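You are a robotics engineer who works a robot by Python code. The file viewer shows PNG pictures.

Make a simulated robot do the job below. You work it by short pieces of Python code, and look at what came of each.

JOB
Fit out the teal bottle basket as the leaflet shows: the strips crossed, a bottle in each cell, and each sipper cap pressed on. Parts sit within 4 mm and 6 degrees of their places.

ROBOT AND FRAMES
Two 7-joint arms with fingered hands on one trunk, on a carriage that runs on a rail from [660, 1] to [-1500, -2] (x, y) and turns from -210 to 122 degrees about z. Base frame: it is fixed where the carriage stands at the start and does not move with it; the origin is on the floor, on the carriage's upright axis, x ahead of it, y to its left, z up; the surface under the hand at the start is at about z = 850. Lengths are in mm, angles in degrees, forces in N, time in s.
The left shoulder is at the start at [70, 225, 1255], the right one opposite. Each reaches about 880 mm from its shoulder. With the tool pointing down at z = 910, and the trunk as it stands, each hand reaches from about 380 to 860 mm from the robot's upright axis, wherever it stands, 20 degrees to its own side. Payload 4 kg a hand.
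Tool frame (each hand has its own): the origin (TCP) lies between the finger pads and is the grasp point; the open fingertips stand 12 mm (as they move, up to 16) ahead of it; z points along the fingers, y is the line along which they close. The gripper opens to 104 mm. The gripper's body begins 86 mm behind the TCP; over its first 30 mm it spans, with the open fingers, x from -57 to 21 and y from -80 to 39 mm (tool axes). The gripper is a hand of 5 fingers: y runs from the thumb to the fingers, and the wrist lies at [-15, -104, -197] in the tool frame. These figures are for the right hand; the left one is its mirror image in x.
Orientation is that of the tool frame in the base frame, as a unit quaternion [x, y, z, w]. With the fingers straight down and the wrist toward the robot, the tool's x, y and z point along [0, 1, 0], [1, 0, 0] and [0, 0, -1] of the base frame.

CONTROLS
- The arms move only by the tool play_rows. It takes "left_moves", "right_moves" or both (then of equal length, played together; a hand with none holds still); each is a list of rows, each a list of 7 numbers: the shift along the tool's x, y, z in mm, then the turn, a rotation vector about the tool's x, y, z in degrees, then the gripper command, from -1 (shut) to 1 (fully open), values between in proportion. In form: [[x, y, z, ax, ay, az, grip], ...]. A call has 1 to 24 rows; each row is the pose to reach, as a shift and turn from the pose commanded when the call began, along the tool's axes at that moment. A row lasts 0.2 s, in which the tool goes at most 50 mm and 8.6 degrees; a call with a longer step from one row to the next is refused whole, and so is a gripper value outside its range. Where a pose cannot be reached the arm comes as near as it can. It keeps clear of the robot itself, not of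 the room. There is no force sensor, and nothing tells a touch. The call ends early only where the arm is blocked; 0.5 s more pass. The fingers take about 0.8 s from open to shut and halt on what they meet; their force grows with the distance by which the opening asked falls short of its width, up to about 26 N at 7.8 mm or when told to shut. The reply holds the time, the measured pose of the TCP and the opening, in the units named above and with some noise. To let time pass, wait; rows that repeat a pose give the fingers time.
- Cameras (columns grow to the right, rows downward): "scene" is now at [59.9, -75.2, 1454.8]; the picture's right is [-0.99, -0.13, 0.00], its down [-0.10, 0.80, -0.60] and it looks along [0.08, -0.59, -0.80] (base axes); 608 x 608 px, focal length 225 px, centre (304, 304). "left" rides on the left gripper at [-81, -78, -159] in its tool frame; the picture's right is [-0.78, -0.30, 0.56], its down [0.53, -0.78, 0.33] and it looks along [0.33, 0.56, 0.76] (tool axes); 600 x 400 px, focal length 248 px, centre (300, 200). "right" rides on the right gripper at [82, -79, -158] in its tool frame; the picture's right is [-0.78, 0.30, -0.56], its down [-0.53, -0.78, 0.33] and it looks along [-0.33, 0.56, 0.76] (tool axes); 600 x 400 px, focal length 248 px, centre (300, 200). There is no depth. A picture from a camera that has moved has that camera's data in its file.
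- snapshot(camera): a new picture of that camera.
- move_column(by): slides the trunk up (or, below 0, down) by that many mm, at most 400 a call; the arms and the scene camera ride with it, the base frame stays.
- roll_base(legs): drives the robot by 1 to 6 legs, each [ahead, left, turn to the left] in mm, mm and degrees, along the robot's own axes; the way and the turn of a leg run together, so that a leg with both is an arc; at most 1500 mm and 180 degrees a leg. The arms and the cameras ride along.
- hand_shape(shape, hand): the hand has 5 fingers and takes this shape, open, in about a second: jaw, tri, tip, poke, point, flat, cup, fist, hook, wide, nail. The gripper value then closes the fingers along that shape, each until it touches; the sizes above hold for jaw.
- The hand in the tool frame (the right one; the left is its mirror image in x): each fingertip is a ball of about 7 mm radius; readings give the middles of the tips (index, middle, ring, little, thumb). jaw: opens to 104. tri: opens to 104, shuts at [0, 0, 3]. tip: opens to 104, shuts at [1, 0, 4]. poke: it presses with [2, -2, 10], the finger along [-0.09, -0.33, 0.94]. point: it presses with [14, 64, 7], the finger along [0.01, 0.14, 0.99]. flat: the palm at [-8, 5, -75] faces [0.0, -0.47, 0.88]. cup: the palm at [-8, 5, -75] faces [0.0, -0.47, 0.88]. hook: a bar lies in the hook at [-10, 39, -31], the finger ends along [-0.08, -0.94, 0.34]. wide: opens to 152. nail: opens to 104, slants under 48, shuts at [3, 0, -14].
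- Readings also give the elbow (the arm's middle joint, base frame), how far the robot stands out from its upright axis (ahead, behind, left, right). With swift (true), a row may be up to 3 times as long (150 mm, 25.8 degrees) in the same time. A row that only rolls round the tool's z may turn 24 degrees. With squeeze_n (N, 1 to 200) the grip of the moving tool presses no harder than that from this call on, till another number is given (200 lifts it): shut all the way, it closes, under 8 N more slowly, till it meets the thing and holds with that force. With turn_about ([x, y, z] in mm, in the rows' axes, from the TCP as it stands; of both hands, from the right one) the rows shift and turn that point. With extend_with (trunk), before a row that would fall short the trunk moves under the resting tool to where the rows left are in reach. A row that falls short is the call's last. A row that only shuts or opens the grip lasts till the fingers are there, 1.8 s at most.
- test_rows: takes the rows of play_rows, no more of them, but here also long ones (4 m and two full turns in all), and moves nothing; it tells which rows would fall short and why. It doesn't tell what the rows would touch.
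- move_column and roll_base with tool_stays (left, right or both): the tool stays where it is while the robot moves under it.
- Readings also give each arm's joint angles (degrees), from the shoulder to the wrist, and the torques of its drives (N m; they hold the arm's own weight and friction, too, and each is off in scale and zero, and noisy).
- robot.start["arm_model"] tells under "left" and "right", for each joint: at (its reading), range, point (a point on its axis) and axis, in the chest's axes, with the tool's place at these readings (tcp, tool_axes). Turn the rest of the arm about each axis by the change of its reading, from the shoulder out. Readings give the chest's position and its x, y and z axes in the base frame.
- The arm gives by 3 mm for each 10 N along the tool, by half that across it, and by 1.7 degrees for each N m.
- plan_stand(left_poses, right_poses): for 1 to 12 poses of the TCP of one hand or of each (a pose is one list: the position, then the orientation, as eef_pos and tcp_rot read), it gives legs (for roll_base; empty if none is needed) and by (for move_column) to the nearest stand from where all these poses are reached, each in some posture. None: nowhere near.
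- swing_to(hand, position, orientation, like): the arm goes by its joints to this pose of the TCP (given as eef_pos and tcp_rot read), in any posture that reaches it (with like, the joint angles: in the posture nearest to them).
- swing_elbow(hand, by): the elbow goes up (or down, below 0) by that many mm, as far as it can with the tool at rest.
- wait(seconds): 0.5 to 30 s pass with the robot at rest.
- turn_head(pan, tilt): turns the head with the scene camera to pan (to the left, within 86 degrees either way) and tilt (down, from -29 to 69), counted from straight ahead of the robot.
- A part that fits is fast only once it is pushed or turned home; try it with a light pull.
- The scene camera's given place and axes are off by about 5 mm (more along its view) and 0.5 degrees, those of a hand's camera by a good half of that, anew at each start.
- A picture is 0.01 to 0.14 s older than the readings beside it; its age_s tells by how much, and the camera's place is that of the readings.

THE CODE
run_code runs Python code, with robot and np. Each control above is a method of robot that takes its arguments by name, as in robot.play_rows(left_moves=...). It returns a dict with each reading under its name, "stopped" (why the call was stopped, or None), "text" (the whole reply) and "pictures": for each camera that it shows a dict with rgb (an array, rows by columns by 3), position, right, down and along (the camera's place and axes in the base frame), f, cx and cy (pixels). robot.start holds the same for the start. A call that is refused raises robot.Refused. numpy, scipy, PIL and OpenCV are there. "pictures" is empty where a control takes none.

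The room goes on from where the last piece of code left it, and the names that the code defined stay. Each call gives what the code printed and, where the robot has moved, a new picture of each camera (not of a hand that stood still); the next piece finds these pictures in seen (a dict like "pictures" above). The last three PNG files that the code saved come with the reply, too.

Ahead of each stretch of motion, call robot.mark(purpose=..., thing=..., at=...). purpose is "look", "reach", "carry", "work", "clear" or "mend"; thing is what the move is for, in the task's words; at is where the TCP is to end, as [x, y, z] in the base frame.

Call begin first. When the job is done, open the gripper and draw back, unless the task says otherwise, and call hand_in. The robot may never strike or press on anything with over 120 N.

Request:
begin()

```text
The code runs in /workdir/runs/start0.
clock: 0.0
left_eef_pos: [534.5, -101.3, 1276.4]
left_tcp_rot: [0.707, 0.707, 0.0, 0.0]
left_finger_gap: 103.6
left_shape: jaw
left_fingertips: [[-5.5, 58.1, 3.1], [10.9, 58.3, 4.0], [27.9, 61.0, -0.1], [42.9, 56.9, -19.3], [0.4, -59.1, 2.1]]
left_joint angles: [112.0, 2.3, -78.4, 82.3, -106.5, 98.5, -102.8]
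left_joint torques: [15.59, 2.69, 6.1, -1.88, -0.68, -0.3, 0.0]
left_elbow: [383.3, 221.4, 1389.1]
right_eef_pos: [356.8, -453.6, 1132.2]
right_tcp_rot: [0.707, 0.707, 0.0, 0.0]
right_finger_gap: 103.9
right_shape: jaw
right_fingertips: [[5.9, 57.9, 3.6], [-10.8, 58.8, 4.0], [-28.4, 58.6, 0.3], [-43.3, 56.6, -18.4], [0.1, -58.7, 1.3]]
right_joint angles: [-13.3, 58.4, 54.3, 130.5, 74.6, -102.2, 13.6]
right_joint torques: [3.82, 13.75, 7.28, 0.97, -0.24, 1.0, 0.03]
right_elbow: [43.4, -522.4, 1091.9]
trunk travel left (down, up): [-750.0, 190.0]
robot x, y, heading: [0.5, -3.7, 0.0]
stands out: [880.0, 1720.0, 286.0, 593.0]
chest position: [0.4, 0.3, 1254.9]
chest axes: [[1.0, 0.0, 0.0], [0.0, 1.0, 0.0], [0.0, 0.0, 1.0]]
head pan, tilt: [-82.5, 53.4]
at 0 s; pictures: scene, right, left
```

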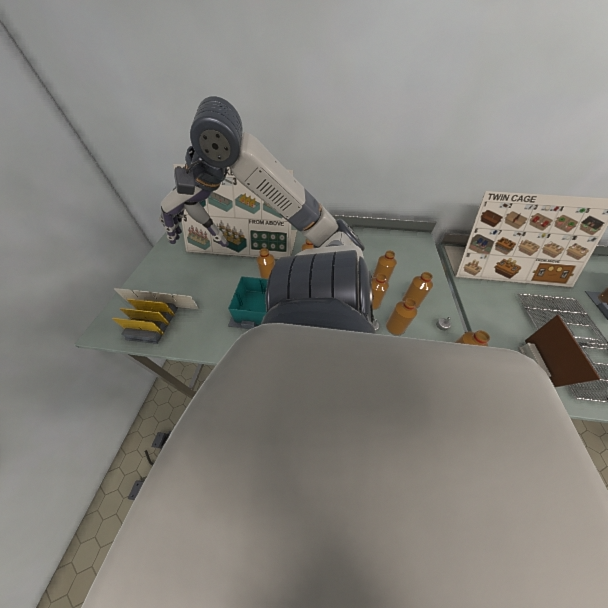

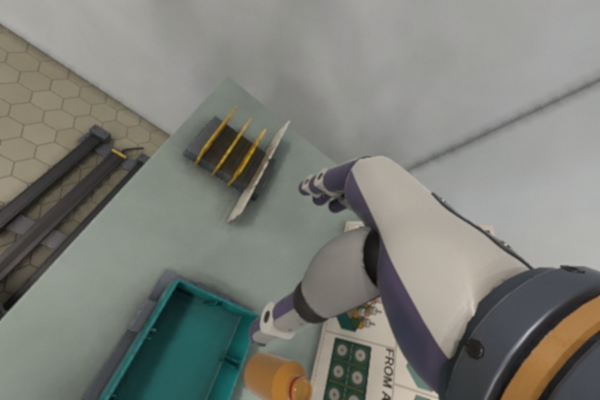

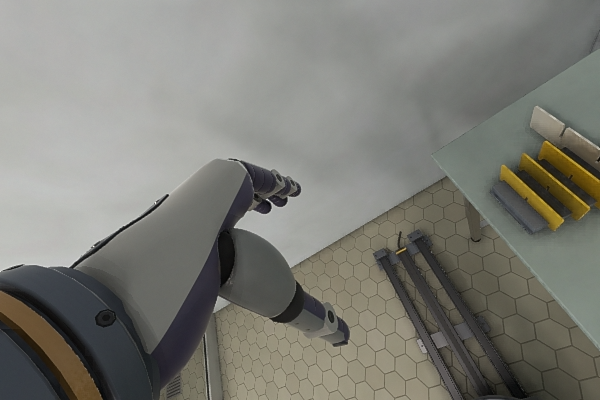

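```python
import json, numpy as np
from PIL import Image
s=robot.start
print(s.keys())
for k,v in s.items():
    if k not in('pictures','text'): print(k, v)
for c,p in s['pictures'].items():
    print(c,{k:v for k,v in p.items() if k!='rgb'})
im=Image.fromarray(s['pictures']['scene']['rgb'])
im.crop((70,130,370,400)).resize((1200,1080),Image.LANCZOS).save('a.png')
im.crop((330,160,608,430)).resize((1112,1080),Image.LANCZOS).save('b.png')
```

```text
dict_keys(['stopped', 'text', 'clock', 'left_eef_pos', 'left_tcp_rot', 'left_finger_gap', 'left_shape', 'left_fingertips', 'left_joint angles', 'left_joint torques', 'left_elbow', 'right_eef_pos', 'right_tcp_rot', 'right_finger_gap', 'right_shape', 'right_fingertips', 'right_joint angles', 'right_joint torques', 'right_elbow', 'trunk travel left (down, up)', 'robot x, y, heading', 'stands out', 'chest position', 'chest axes', 'head pan, tilt', 'pictures', 'arm_model'])
stopped None
clock 0.0
left_eef_pos [534.5, -101.3, 1276.4]
left_tcp_rot [0.707, 0.707, 0.0, 0.0]
left_finger_gap 103.6
left_shape jaw
left_fingertips [[-5.5, 58.1, 3.1], [10.9, 58.3, 4.0], [27.9, 61.0, -0.1], [42.9, 56.9, -19.3], [0.4, -59.1, 2.1]]
left_joint angles [112.0, 2.3, -78.4, 82.3, -106.5, 98.5, -102.8]
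left_joint torques [15.59, 2.69, 6.1, -1.88, -0.68, -0.3, 0.0]
left_elbow [383.3, 221.4, 1389.1]
right_eef_pos [356.8, -453.6, 1132.2]
right_tcp_rot [0.707, 0.707, 0.0, 0.0]
right_finger_gap 103.9
right_shape jaw
right_fingertips [[5.9, 57.9, 3.6], [-10.8, 58.8, 4.0], [-28.4, 58.6, 0.3], [-43.3, 56.6, -18.4], [0.1, -58.7, 1.3]]
right_joint angles [-13.3, 58.4, 54.3, 130.5, 74.6, -102.2, 13.6]
right_joint torques [3.82, 13.75, 7.28, 0.97, -0.24, 1.0, 0.03]
right_elbow [43.4, -522.4, 1091.9]
trunk travel left (down, up) [-750.0, 190.0]
robot x, y, heading [0.5, -3.7, 0.0]
stands out [880.0, 1720.0, 286.0, 593.0]
chest position [0.4, 0.3, 1254.9]
chest axes [[1.0, 0.0, 0.0], [0.0, 1.0, 0.0], [0.0, 0.0, 1.0]]
head pan, tilt [-82.5, 53.4]
arm_model {'left': {'at': [112.04, 2.33, -78.37, 82.3, -106.48, 98.53, -102.8], 'range': [[-66.0, 170.0], [-23.0, 147.0], [-147.0, 147.0], [2.0, 144.0], [-164.0, 164.0], [-115.0, 115.0], [-172.0, 172.0]], 'point': [[70.0, 155.0, 0.0], [70.0, 225.0, 0.0], [164.4, 229.1, 38.2], [384.1, 219.3, 131.5], [411.3, 123.9, 164.0], [430.0, -85.9, 218.5], [463.1, -85.9, 174.5]], 'axis': [[0.0, -1.0, 0.0], [-0.3752, 0.0, 0.9269], [-0.9262, -0.0407, -0.3749], [0.3752, -0.2013, -0.9048], [-0.0858, 0.9644, -0.2501], [0.7787, 0.2215, 0.587], [-0.6019, -0.0001, 0.7985]], 'slides': [False, False, False, False, False, False, False], 'tcp': [534.5, -100.9, 21.2], 'tool_axes': [[0.0, 1.0, 0.0002], [1.0, 0.0, 0.0002], [0.0002, 0.0002, -1.0]]}, 'right': {'at': [-13.32, 58.41, 54.29, 130.46, 74.62, -102.19, 13.56], 'range': [[-66.0, 170.0], [-23.0, 147.0], [-147.0, 147.0], [2.0, 144.0], [-164.0, 164.0], [-115.0, 115.0], [-172.0, 172.0]], 'point': [[70.0, -155.0, 0.0], [70.0, -225.0, 0.0], [57.7, -311.9, -52.0], [43.5, -523.1, -162.6], [115.8, -518.2, -87.5], [253.2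, -468.3, 73.7], [286.3, -468.3, 29.7]], 'axis': [[0.0, -1.0, 0.0], [-0.9731, 0.0, 0.2303], [-0.1206, -0.8518, -0.5098], [-0.6756, -0.3058, 0.6709], [0.6317, 0.2291, 0.7406], [0.1874, -0.9721, 0.1409], [0.6018, 0.0002, -0.7986]], 'slides': [False, False, False, False, False, False, False], 'tcp': [357.7, -453.3, -123.6], 'tool_axes': [[-0.0001, 1.0, 0.0002], [1.0, 0.0001, 0.0], [0.0, 0.0002, -1.0]]}}
scene {'position': array([  59.9,  -75.2, 1454.8]), 'right': array([-0.9914, -0.1306,  0.    ]), 'down': array([-0.1048,  0.7956, -0.5967]), 'along': array([ 0.0779, -0.5916, -0.8025]), 'f': 224.7, 'cx': 304.0, 'cy': 304.0, 'age_s': 0.119}
right {'position': array([ 279.8, -372.4, 1290.4]), 'right': array([ 0.2965, -0.7764,  0.5562]), 'down': array([-0.7771, -0.5347, -0.3322]), 'along': array([ 0.5553, -0.3337, -0.7618]), 'f': 247.7, 'cx': 300.0, 'cy': 200.0, 'age_s': 0.119}
left {'position': array([ 456.6, -182. , 1435.5]), 'right': array([-0.2958, -0.7754, -0.5579]), 'down': array([-0.7775,  0.5348, -0.331 ]), 'along': array([ 0.5551,  0.3358, -0.761 ]), 'f': 247.7, 'cx': 300.0, 'cy': 200.0, 'age_s': 0.113}
at 0 s; pictures: a.png, b.png
```

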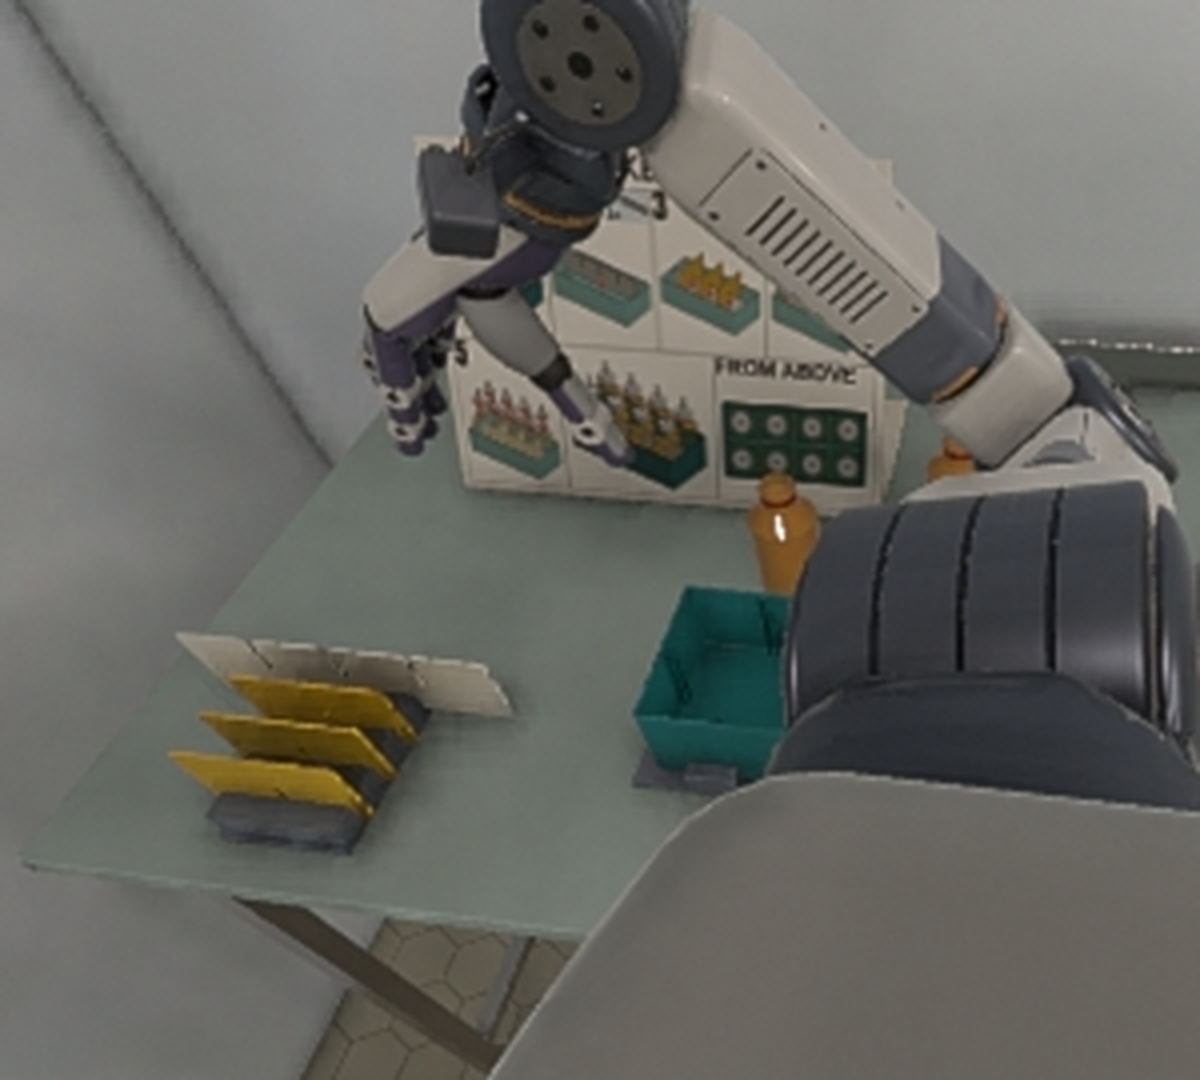

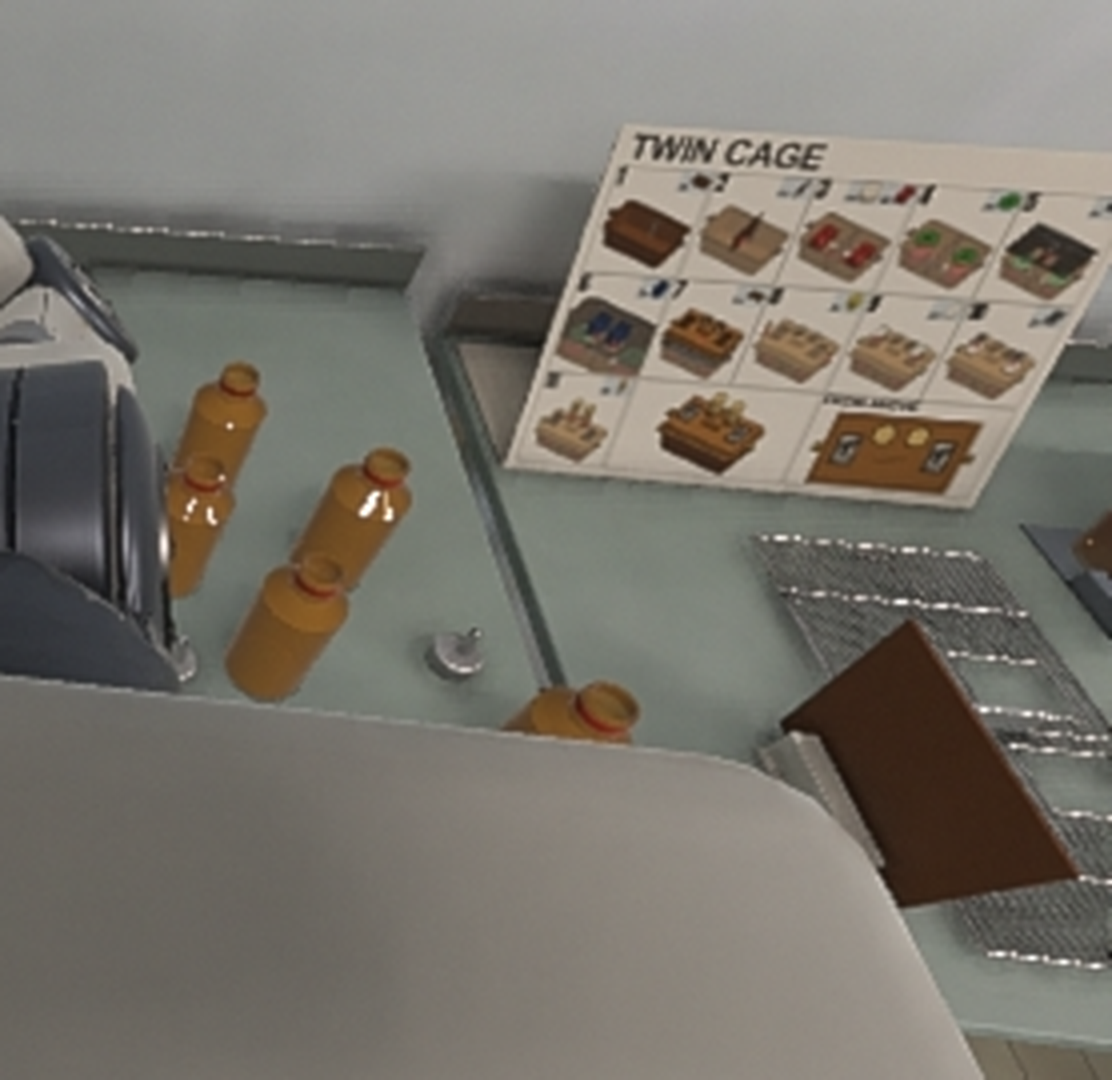

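```python
from scipy.spatial.transform import Rotation as R
import cv2
def ray(p,u,v):
    d=np.array(p['along'])+np.array(p['right'])*(u-p['cx'])/p['f']+np.array(p['down'])*(v-p['cy'])/p['f']
    return np.array(p['position'],float),d/np.linalg.norm(d)
def onz(p,u,v,z):
    o,d=ray(p,u,v); return o+d*(z-o[2])/d[2]
def proj(p,X):
    X=np.array(X,float)-p['position']
    z=X@p['along']
    return np.stack([p['cx']+p['f']*(X@p['right'])/z,p['cy']+p['f']*(X@p['down'])/z],-1)
def tri(obs):
    A=np.zeros((3,3));b=np.zeros(3)
    for p,u,v in obs:
        o,d=ray(p,u,v);M=np.eye(3)-np.outer(d,d);A+=M;b+=M@o
    X=np.linalg.solve(A,b)
    return X,[np.round(proj(p,X)-[u,v],1) for p,u,v in obs]
def crop(p,box,k,name,grid=True):
    im=Image.fromarray(p['rgb']).crop(box).resize(((box[2]-box[0])*k,(box[3]-box[1])*k),Image.BICUBIC)
    a=np.array(im)
    if grid:
        st=10 if k>=6 else 20
        for u in range((box[0]//st+1)*st,box[2],st):
            x=int((u-box[0]+.5)*k); cv2.line(a,(x,0),(x,8),(255,0,0),1); cv2.putText(a,str(u),(x-12,20),cv2.FONT_HERSHEY_SIMPLEX,.4,(255,0,0),1)
        for v in range((box[1]//st+1)*st,box[3],st):
            y=int((v-box[1]+.5)*k); cv2.line(a,(0,y),(8,y),(255,0,0),1); cv2.putText(a,str(v),(10,y+4),cv2.FONT_HERSHEY_SIMPLEX,.4,(255,0,0),1)
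    Image.fromarray(a).save(name)
np.set_printoptions(precision=1,suppress=True)
P0=s['pictures']
p=P0['scene']
for n,(u,v) in dict(tablecorner=(76,345),edge=(215,364),basket=(229,326),leaf=(186,251),leaf2=(290,256),twin=(457,277),twin2=(572,286),brown=(556,386),bottle=(397,328),cap=(444,324),rack=(122,338),edge2=(575,417)).items():
    print(n,onz(p,u,v,850))
print(tri([(p,76,346),(P0['right'],227,76),(P0['left'],432,154)]))
print(tri([(p,114.5,288.5),(P0['right'],289,121),(P0['left'],536,106)]))
```

```text
tablecorner [ 766.5 -283.5  850. ]
edge [ 338.2 -281.1  850. ]
basket [ 339.9 -405.5  850. ]
leaf [ 629.5 -724.7  850. ]
leaf2 [ 205.1 -750.2  850. ]
twin [-423.9 -717.5  850. ]
twin2 [-818.5 -725.2  850. ]
brown [-575.7 -340.6  850. ]
bottle [-180.  -466.7  850. ]
cap [-328.3 -500.8  850. ]
rack [ 645.9 -322.8  850. ]
edge2 [-582.1 -266.6  850. ]
(array([ 771.7, -281.9,  850.6]), [array([-2.1, -0.8]), array([0.6, 2.1]), array([-0.8,  1.7])])
(array([ 701. , -444.3,  927.9]), [array([-1.4,  0.4]), array([1.3, 0.9]), array([0.5, 1.4])])
at 0 s; pictures: none, as the robot has not moved
```

```python
def height(p,base,u,v):
    o,d=ray(p,u,v); t=((base[:2]-o[:2])@d[:2])/(d[:2]@d[:2]); return o+d*t
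b=onz(p,397,326,850);print(b,height(p,b,410,303))
b=onz(p,410,299,850);print(b,height(p,b,426.5,276.5))
print(onz(p,558,315,1000),onz(p,599,378,1000),onz(p,525,341,860))
print(tri([(p,264,252),(P0['right'],301,388)]))
```

```text
[-180.8 -474.1  850. ] [-177.7 -475.9  966.7]
[-237.  -589.3  850. ] [-242.4 -586.1  964.5]
[-513.1 -458.1 1000. ] [-512.9 -303.3 1000. ] [-543.9 -464.2  860. ]
(array([ 265.1, -613.6,  971.8]), [array([-1.4,  1.7]), array([3.4, 5.6])])
at 0 s; pictures: none, as the robot has not moved
```

```python
robot.mark(purpose="reach",thing="teal bottle basket",at=[30,-535,1276])
r=robot.roll_base(legs=[[130,0,0],[0,0,-90]])
print(r['text'])
r=robot.turn_head(pan=0,tilt=50)
print(r['text'])
```

```text
clock: 5.0
left_eef_pos: [22.2, -533.0, 1276.0]
left_tcp_rot: [1.0, -0.007, 0.001, 0.0]
left_finger_gap: 103.6
left_shape: jaw
left_fingertips: [[-5.5, 58.1, 3.1], [10.9, 58.3, 4.0], [27.9, 61.0, -0.1], [42.9, 56.9, -19.3], [0.4, -59.1, 2.1]]
left_joint angles: [112.1, 2.3, -78.4, 82.3, -106.5, 98.6, -102.8]
left_joint torques: [15.22, 3.31, 6.2, -1.72, -0.72, -0.37, 0.06]
left_elbow: [343.7, -388.4, 1386.1]
right_eef_pos: [-326.3, -350.4, 1131.5]
right_tcp_rot: [1.0, -0.007, 0.001, 0.001]
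right_finger_gap: 103.7
right_shape: jaw
right_fingertips: [[5.9, 57.9, 3.6], [-10.8, 58.8, 4.0], [-28.4, 58.6, 0.3], [-43.3, 56.6, -18.4], [0.1, -58.7, 1.3]]
right_joint angles: [-13.3, 58.3, 54.3, 130.5, 74.6, -102.2, 13.5]
right_joint torques: [3.56, 13.94, 6.45, 1.54, -0.19, 0.94, 0.15]
right_elbow: [-392.5, -37.5, 1092.5]
trunk travel left (down, up): [-750.0, 190.0]
robot x, y, heading: [135.3, -3.5, -91.0]
stands out: [610.0, 228.0, 751.0, 1853.0]
chest position: [131.7, -0.1, 1255.3]
chest axes: [[-0.0146, -0.9999, 0.0002], [0.9999, -0.0146, 0.0004], [-0.0004, 0.0002, 1.0]]
head pan, tilt: [-82.5, 53.4]
clock: 7.0
left_eef_pos: [23.7, -531.9, 1276.1]
left_tcp_rot: [1.0, -0.007, 0.0, 0.0]
left_finger_gap: 103.6
left_shape: jaw
left_fingertips: [[-5.5, 58.1, 3.1], [10.9, 58.3, 4.0], [27.9, 61.0, -0.1], [42.9, 56.9, -19.3], [0.4, -59.1, 2.1]]
left_joint angles: [112.0, 2.3, -78.4, 82.3, -106.5, 98.5, -102.8]
left_joint torques: [15.86, 2.41, 6.05, -2.03, -0.68, -0.28, 0.02]
left_elbow: [343.7, -388.4, 1386.1]
right_eef_pos: [-326.8, -350.7, 1131.3]
right_tcp_rot: [1.0, -0.007, 0.0, 0.0]
right_finger_gap: 103.7
right_shape: jaw
right_fingertips: [[5.9, 57.9, 3.6], [-10.8, 58.8, 4.0], [-28.4, 58.6, 0.3], [-43.3, 56.6, -18.4], [0.1, -58.7, 1.3]]
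right_joint angles: [-13.3, 58.4, 54.3, 130.5, 74.6, -102.2, 13.6]
right_joint torques: [3.67, 13.39, 6.63, 1.4, -0.1, 1.0, 0.08]
right_elbow: [-392.5, -37.5, 1092.5]
trunk travel left (down, up): [-750.0, 190.0]
robot x, y, heading: [135.3, -3.5, -91.0]
stands out: [611.0, 228.0, 750.0, 1853.0]
chest position: [132.1, -0.3, 1255.3]
chest axes: [[-0.0136, -0.9999, 0.0], [0.9999, -0.0136, 0.0], [0.0, 0.0, 1.0]]
head pan, tilt: [-0.1, 50.0]
at 7 s; pictures: scene, right, left
```

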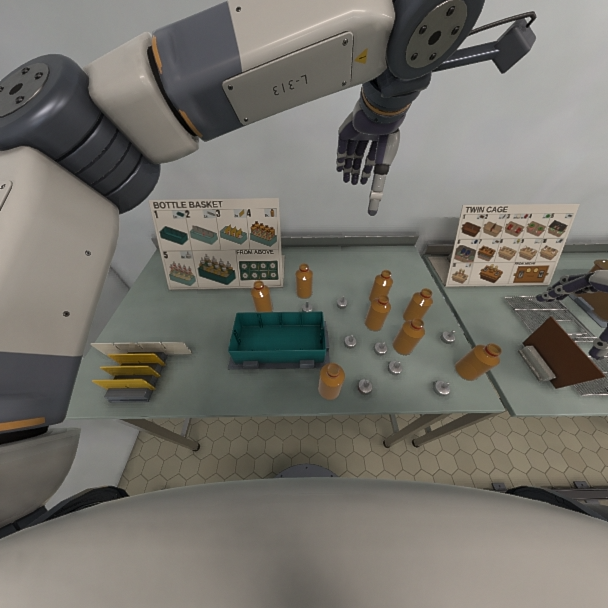

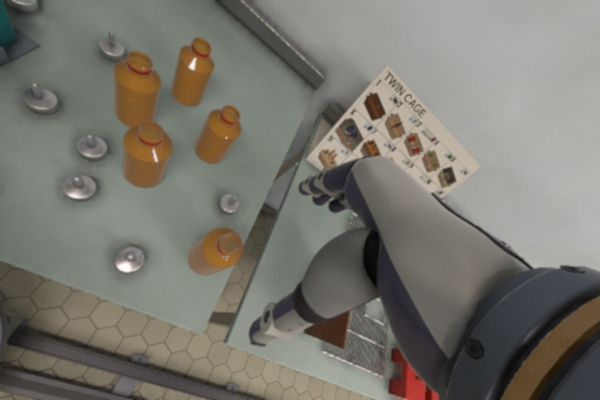

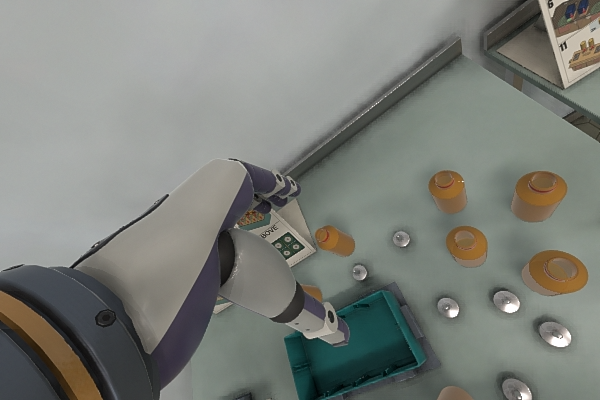

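```python
def snap(cam,n=4):
    ps=[robot.snapshot(camera=cam)['pictures'][cam] for _ in range(n)]
    q=dict(ps[-1]); q['rgb']=np.mean([x['rgb'].astype(float) for x in ps],0).round().astype(np.uint8)
    for k in('position','right','down','along'): q[k]=np.mean([x[k] for x in ps],0)
    return q
S1=snap('scene',6); R1=snap('right'); L1=snap('left')
print({k:v for k,v in S1.items() if k!='rgb'})
crop(S1,(145,190,295,300),8,'a.png',False)
crop(S1,(80,325,200,415),10,'b.png')
crop(S1,(215,255,365,405),8,'c.png')
```

```text
{'position': array([ 129.4, -129.4, 1459.5]), 'right': array([-1.,  0.,  0.]), 'down': array([ 0. ,  0.8, -0.6]), 'along': array([-0. , -0.6, -0.8]), 'f': 224.7, 'cx': 304.0, 'cy': 304.0, 'age_s': 0.132}
at 7 s; pictures: a.png, b.png, c.png
```

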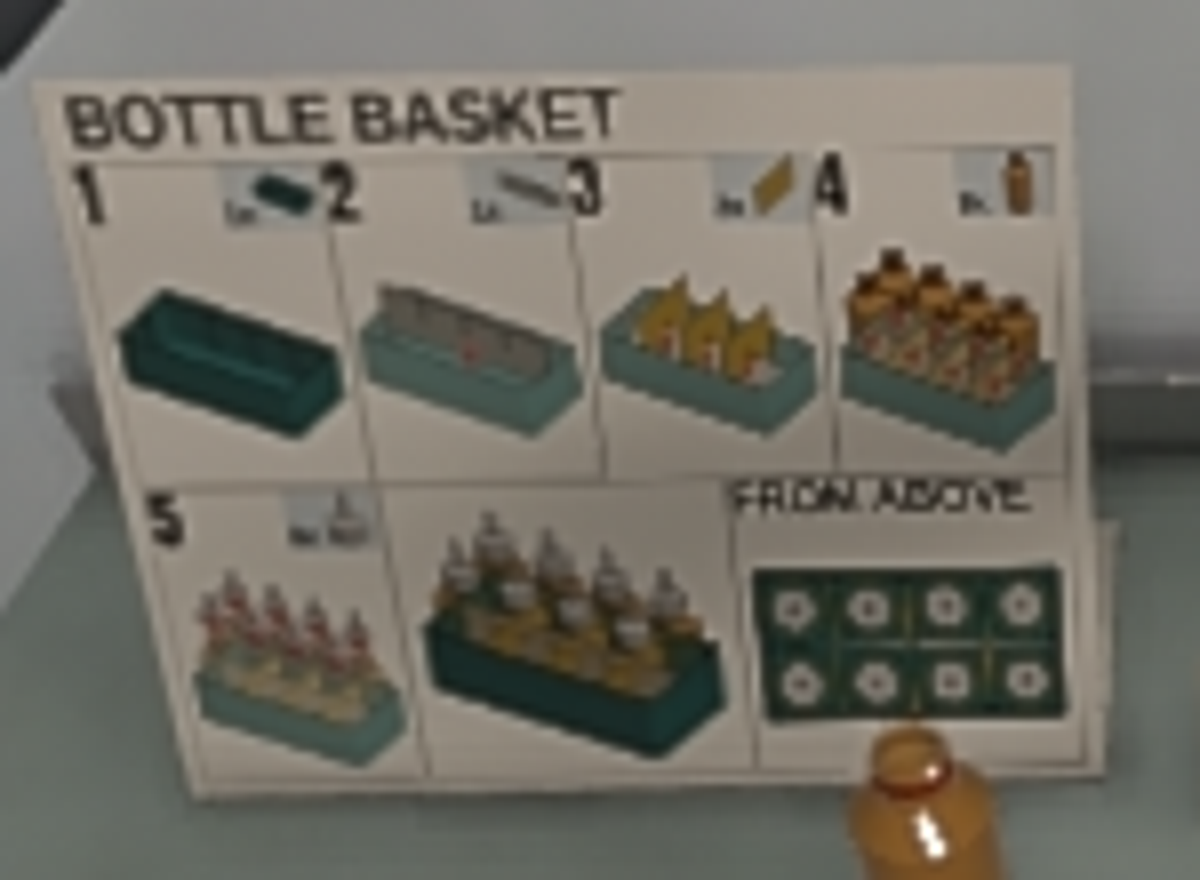

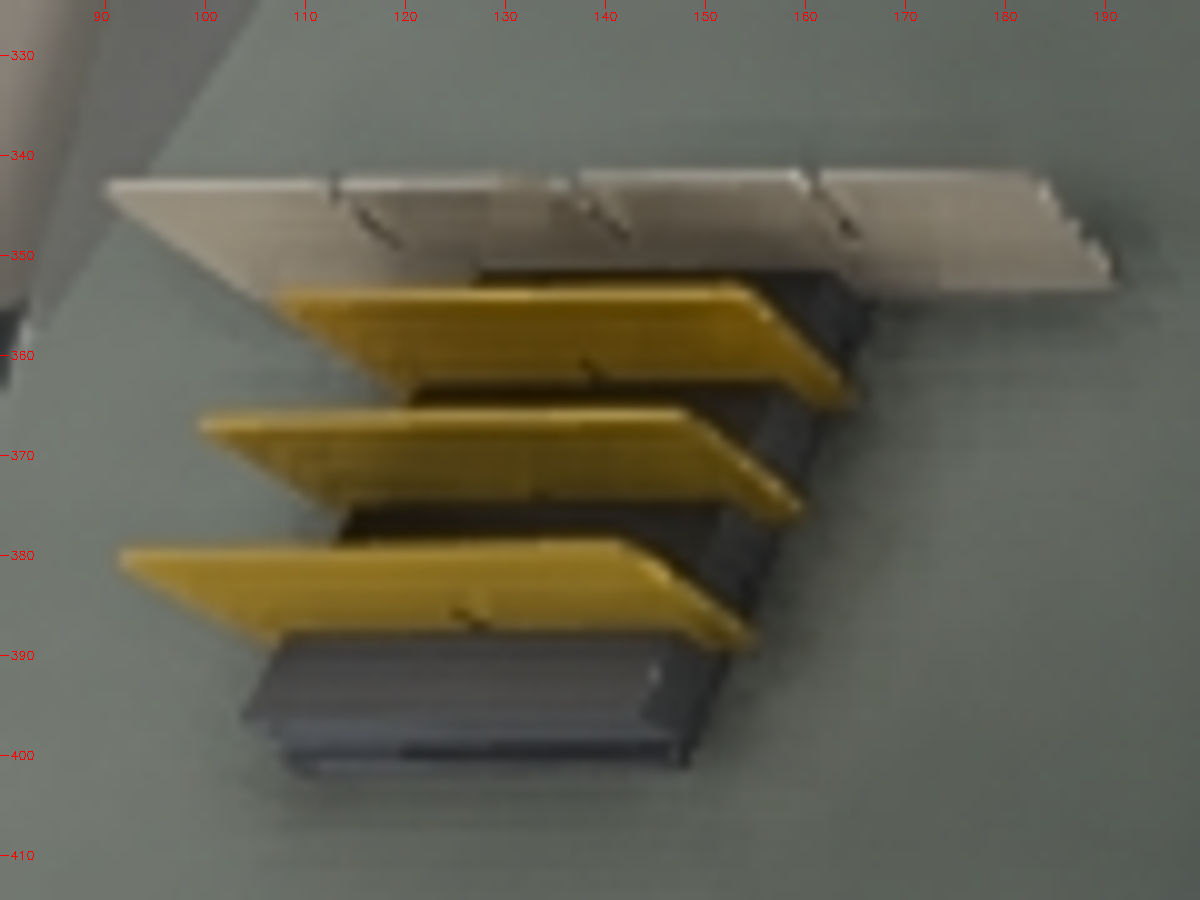

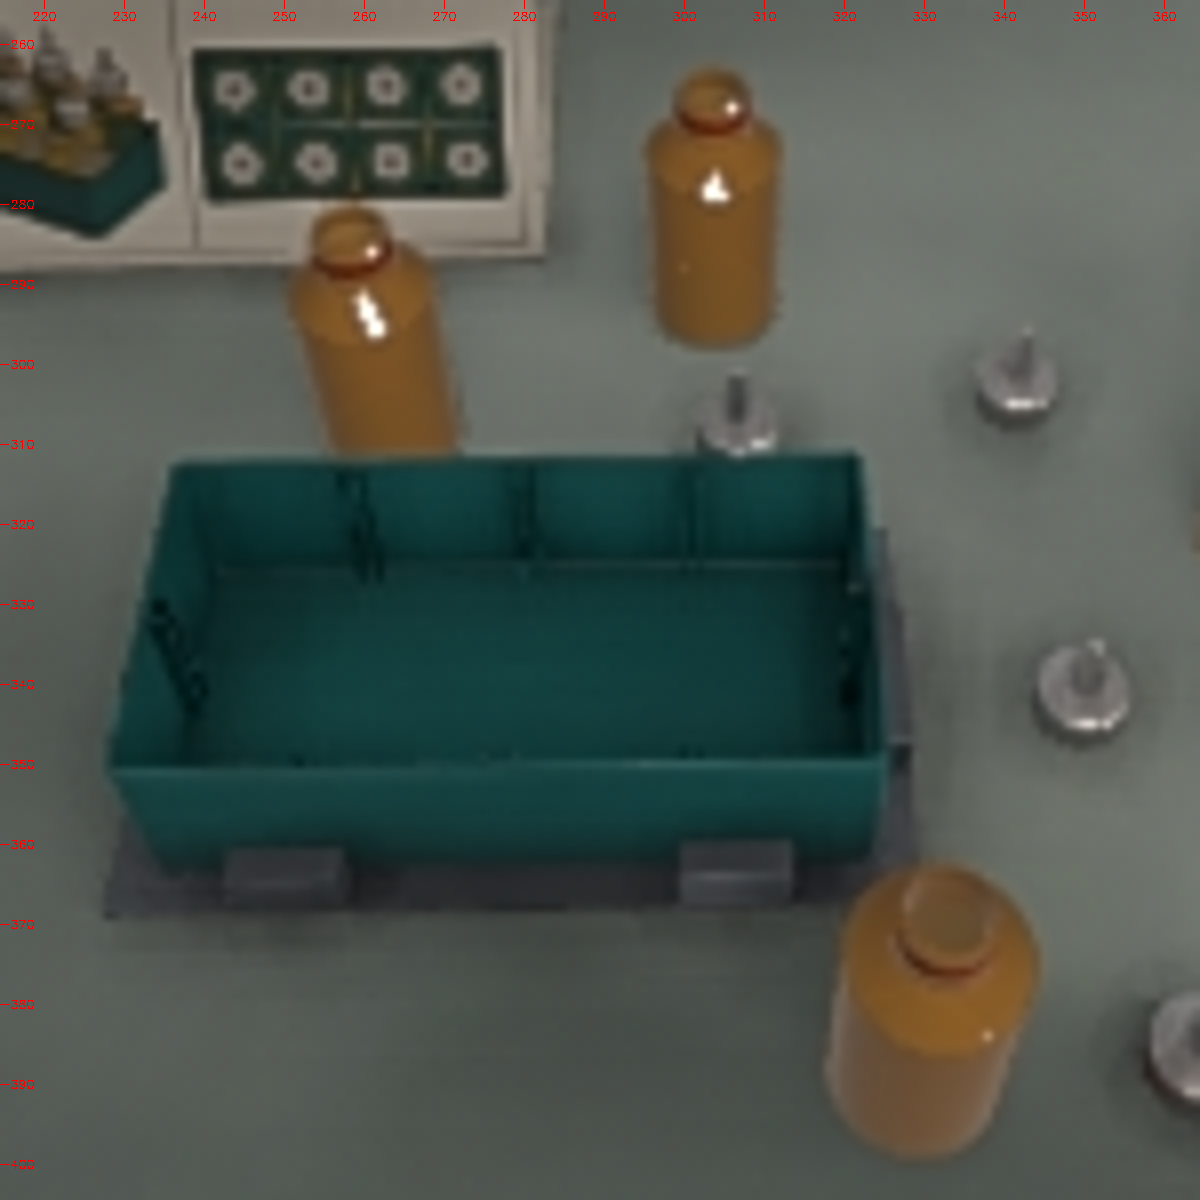

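```python
np.set_printoptions(precision=2,suppress=True)
crop(S1,(325,260,505,405),7,'a.png')
crop(L1,(270,220,450,400),7,'b.png')
crop(R1,(0,0,260,290),4,'c.png')
```

```text
at 7 s; pictures: a.png, b.png, c.png
```

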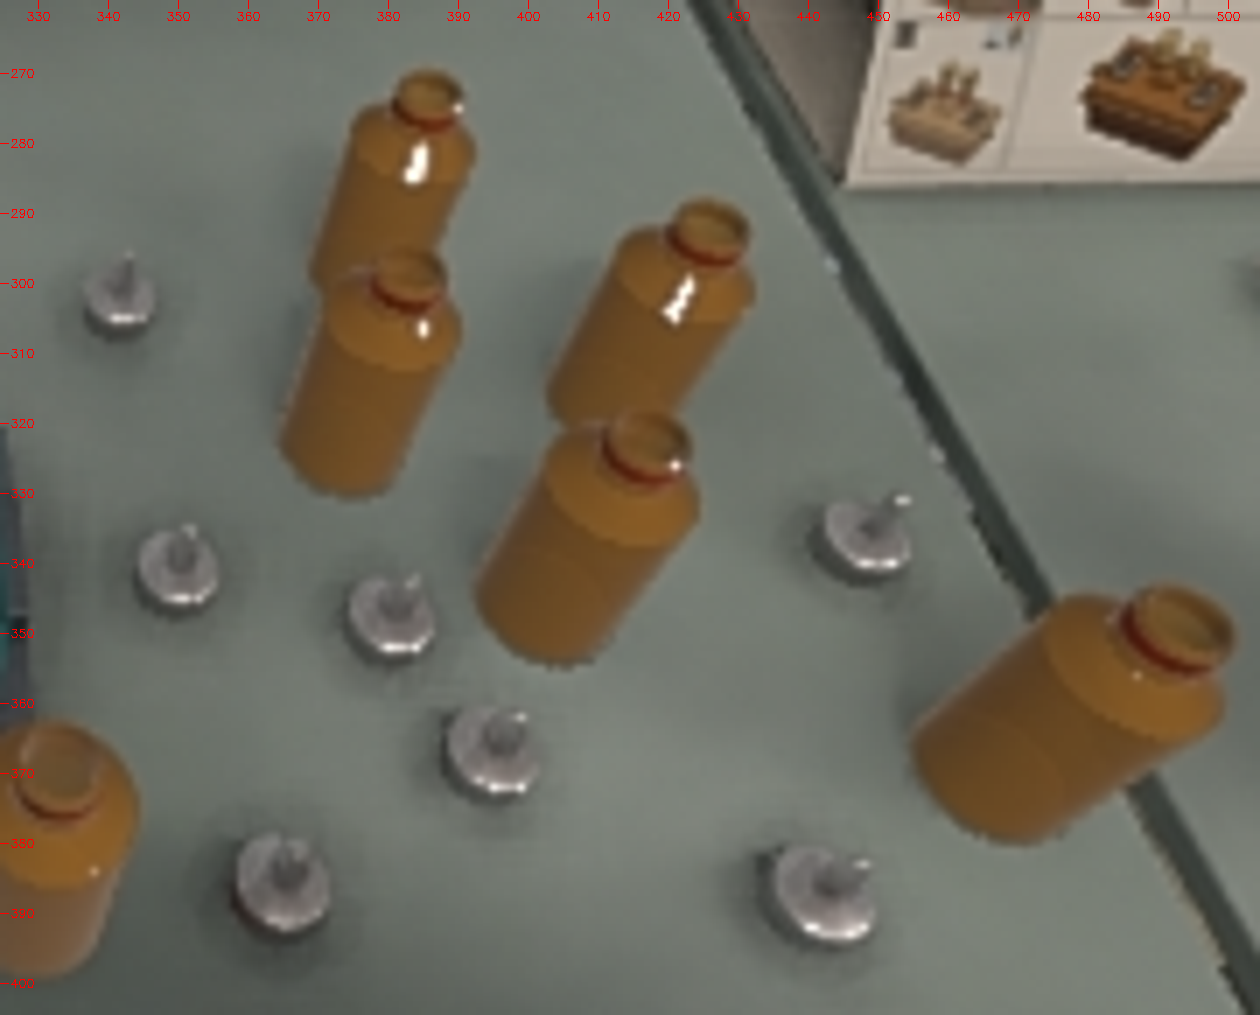

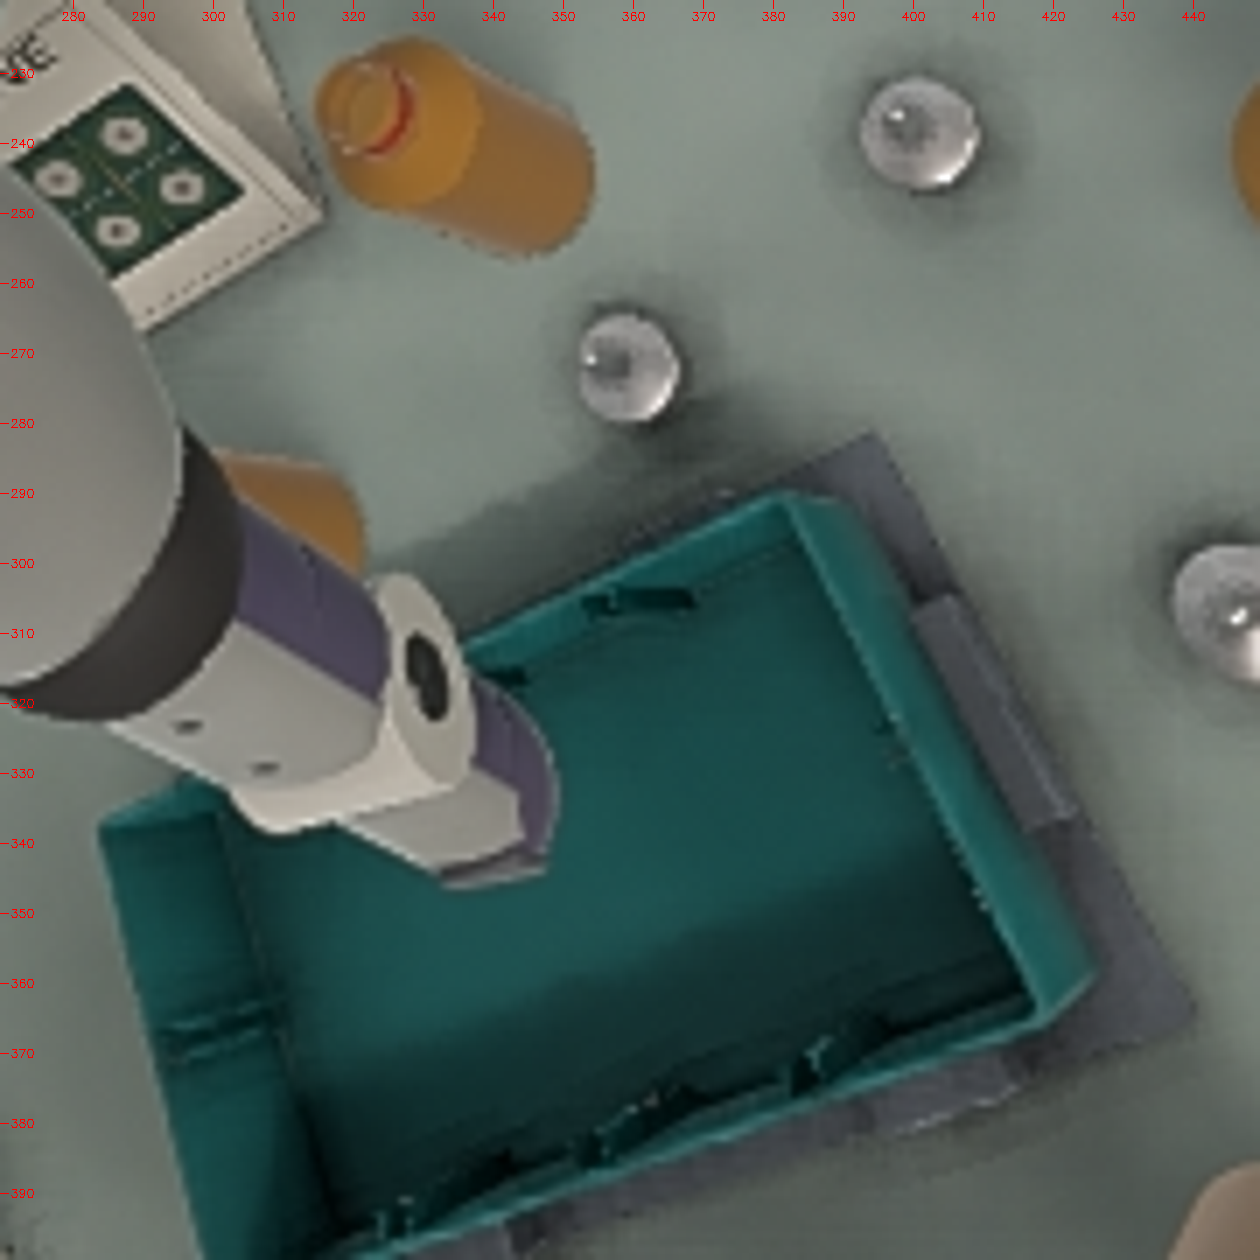

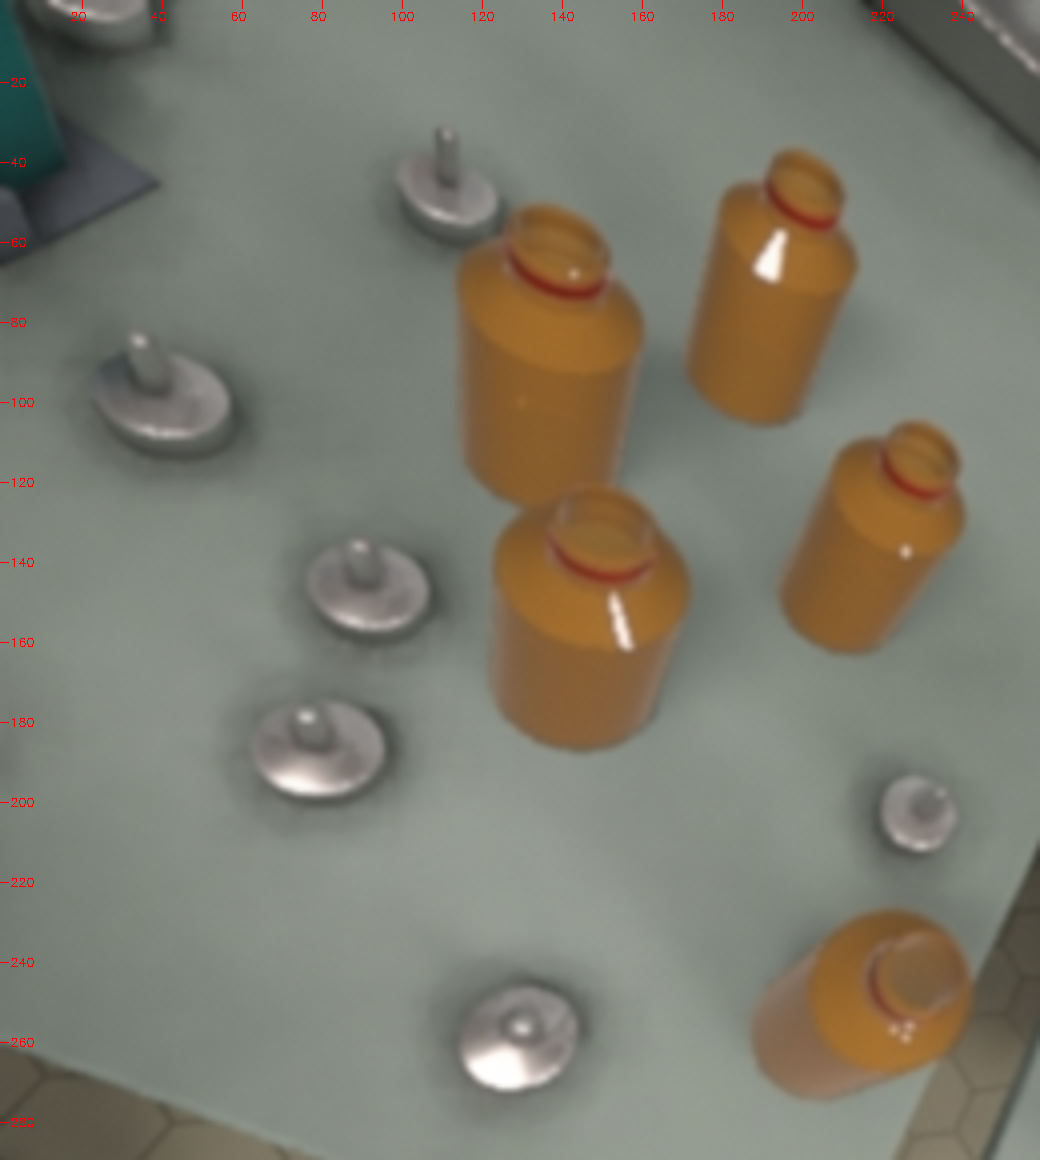

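```python
crop(P0['right'],(170,90,310,230),8,'a.png')
crop(P0['left'],(480,90,600,245),8,'b.png')
crop(P0['right'],(80,260,320,400),5,'c.png')
```

```text
at 7 s; pictures: a.png, b.png, c.png
```

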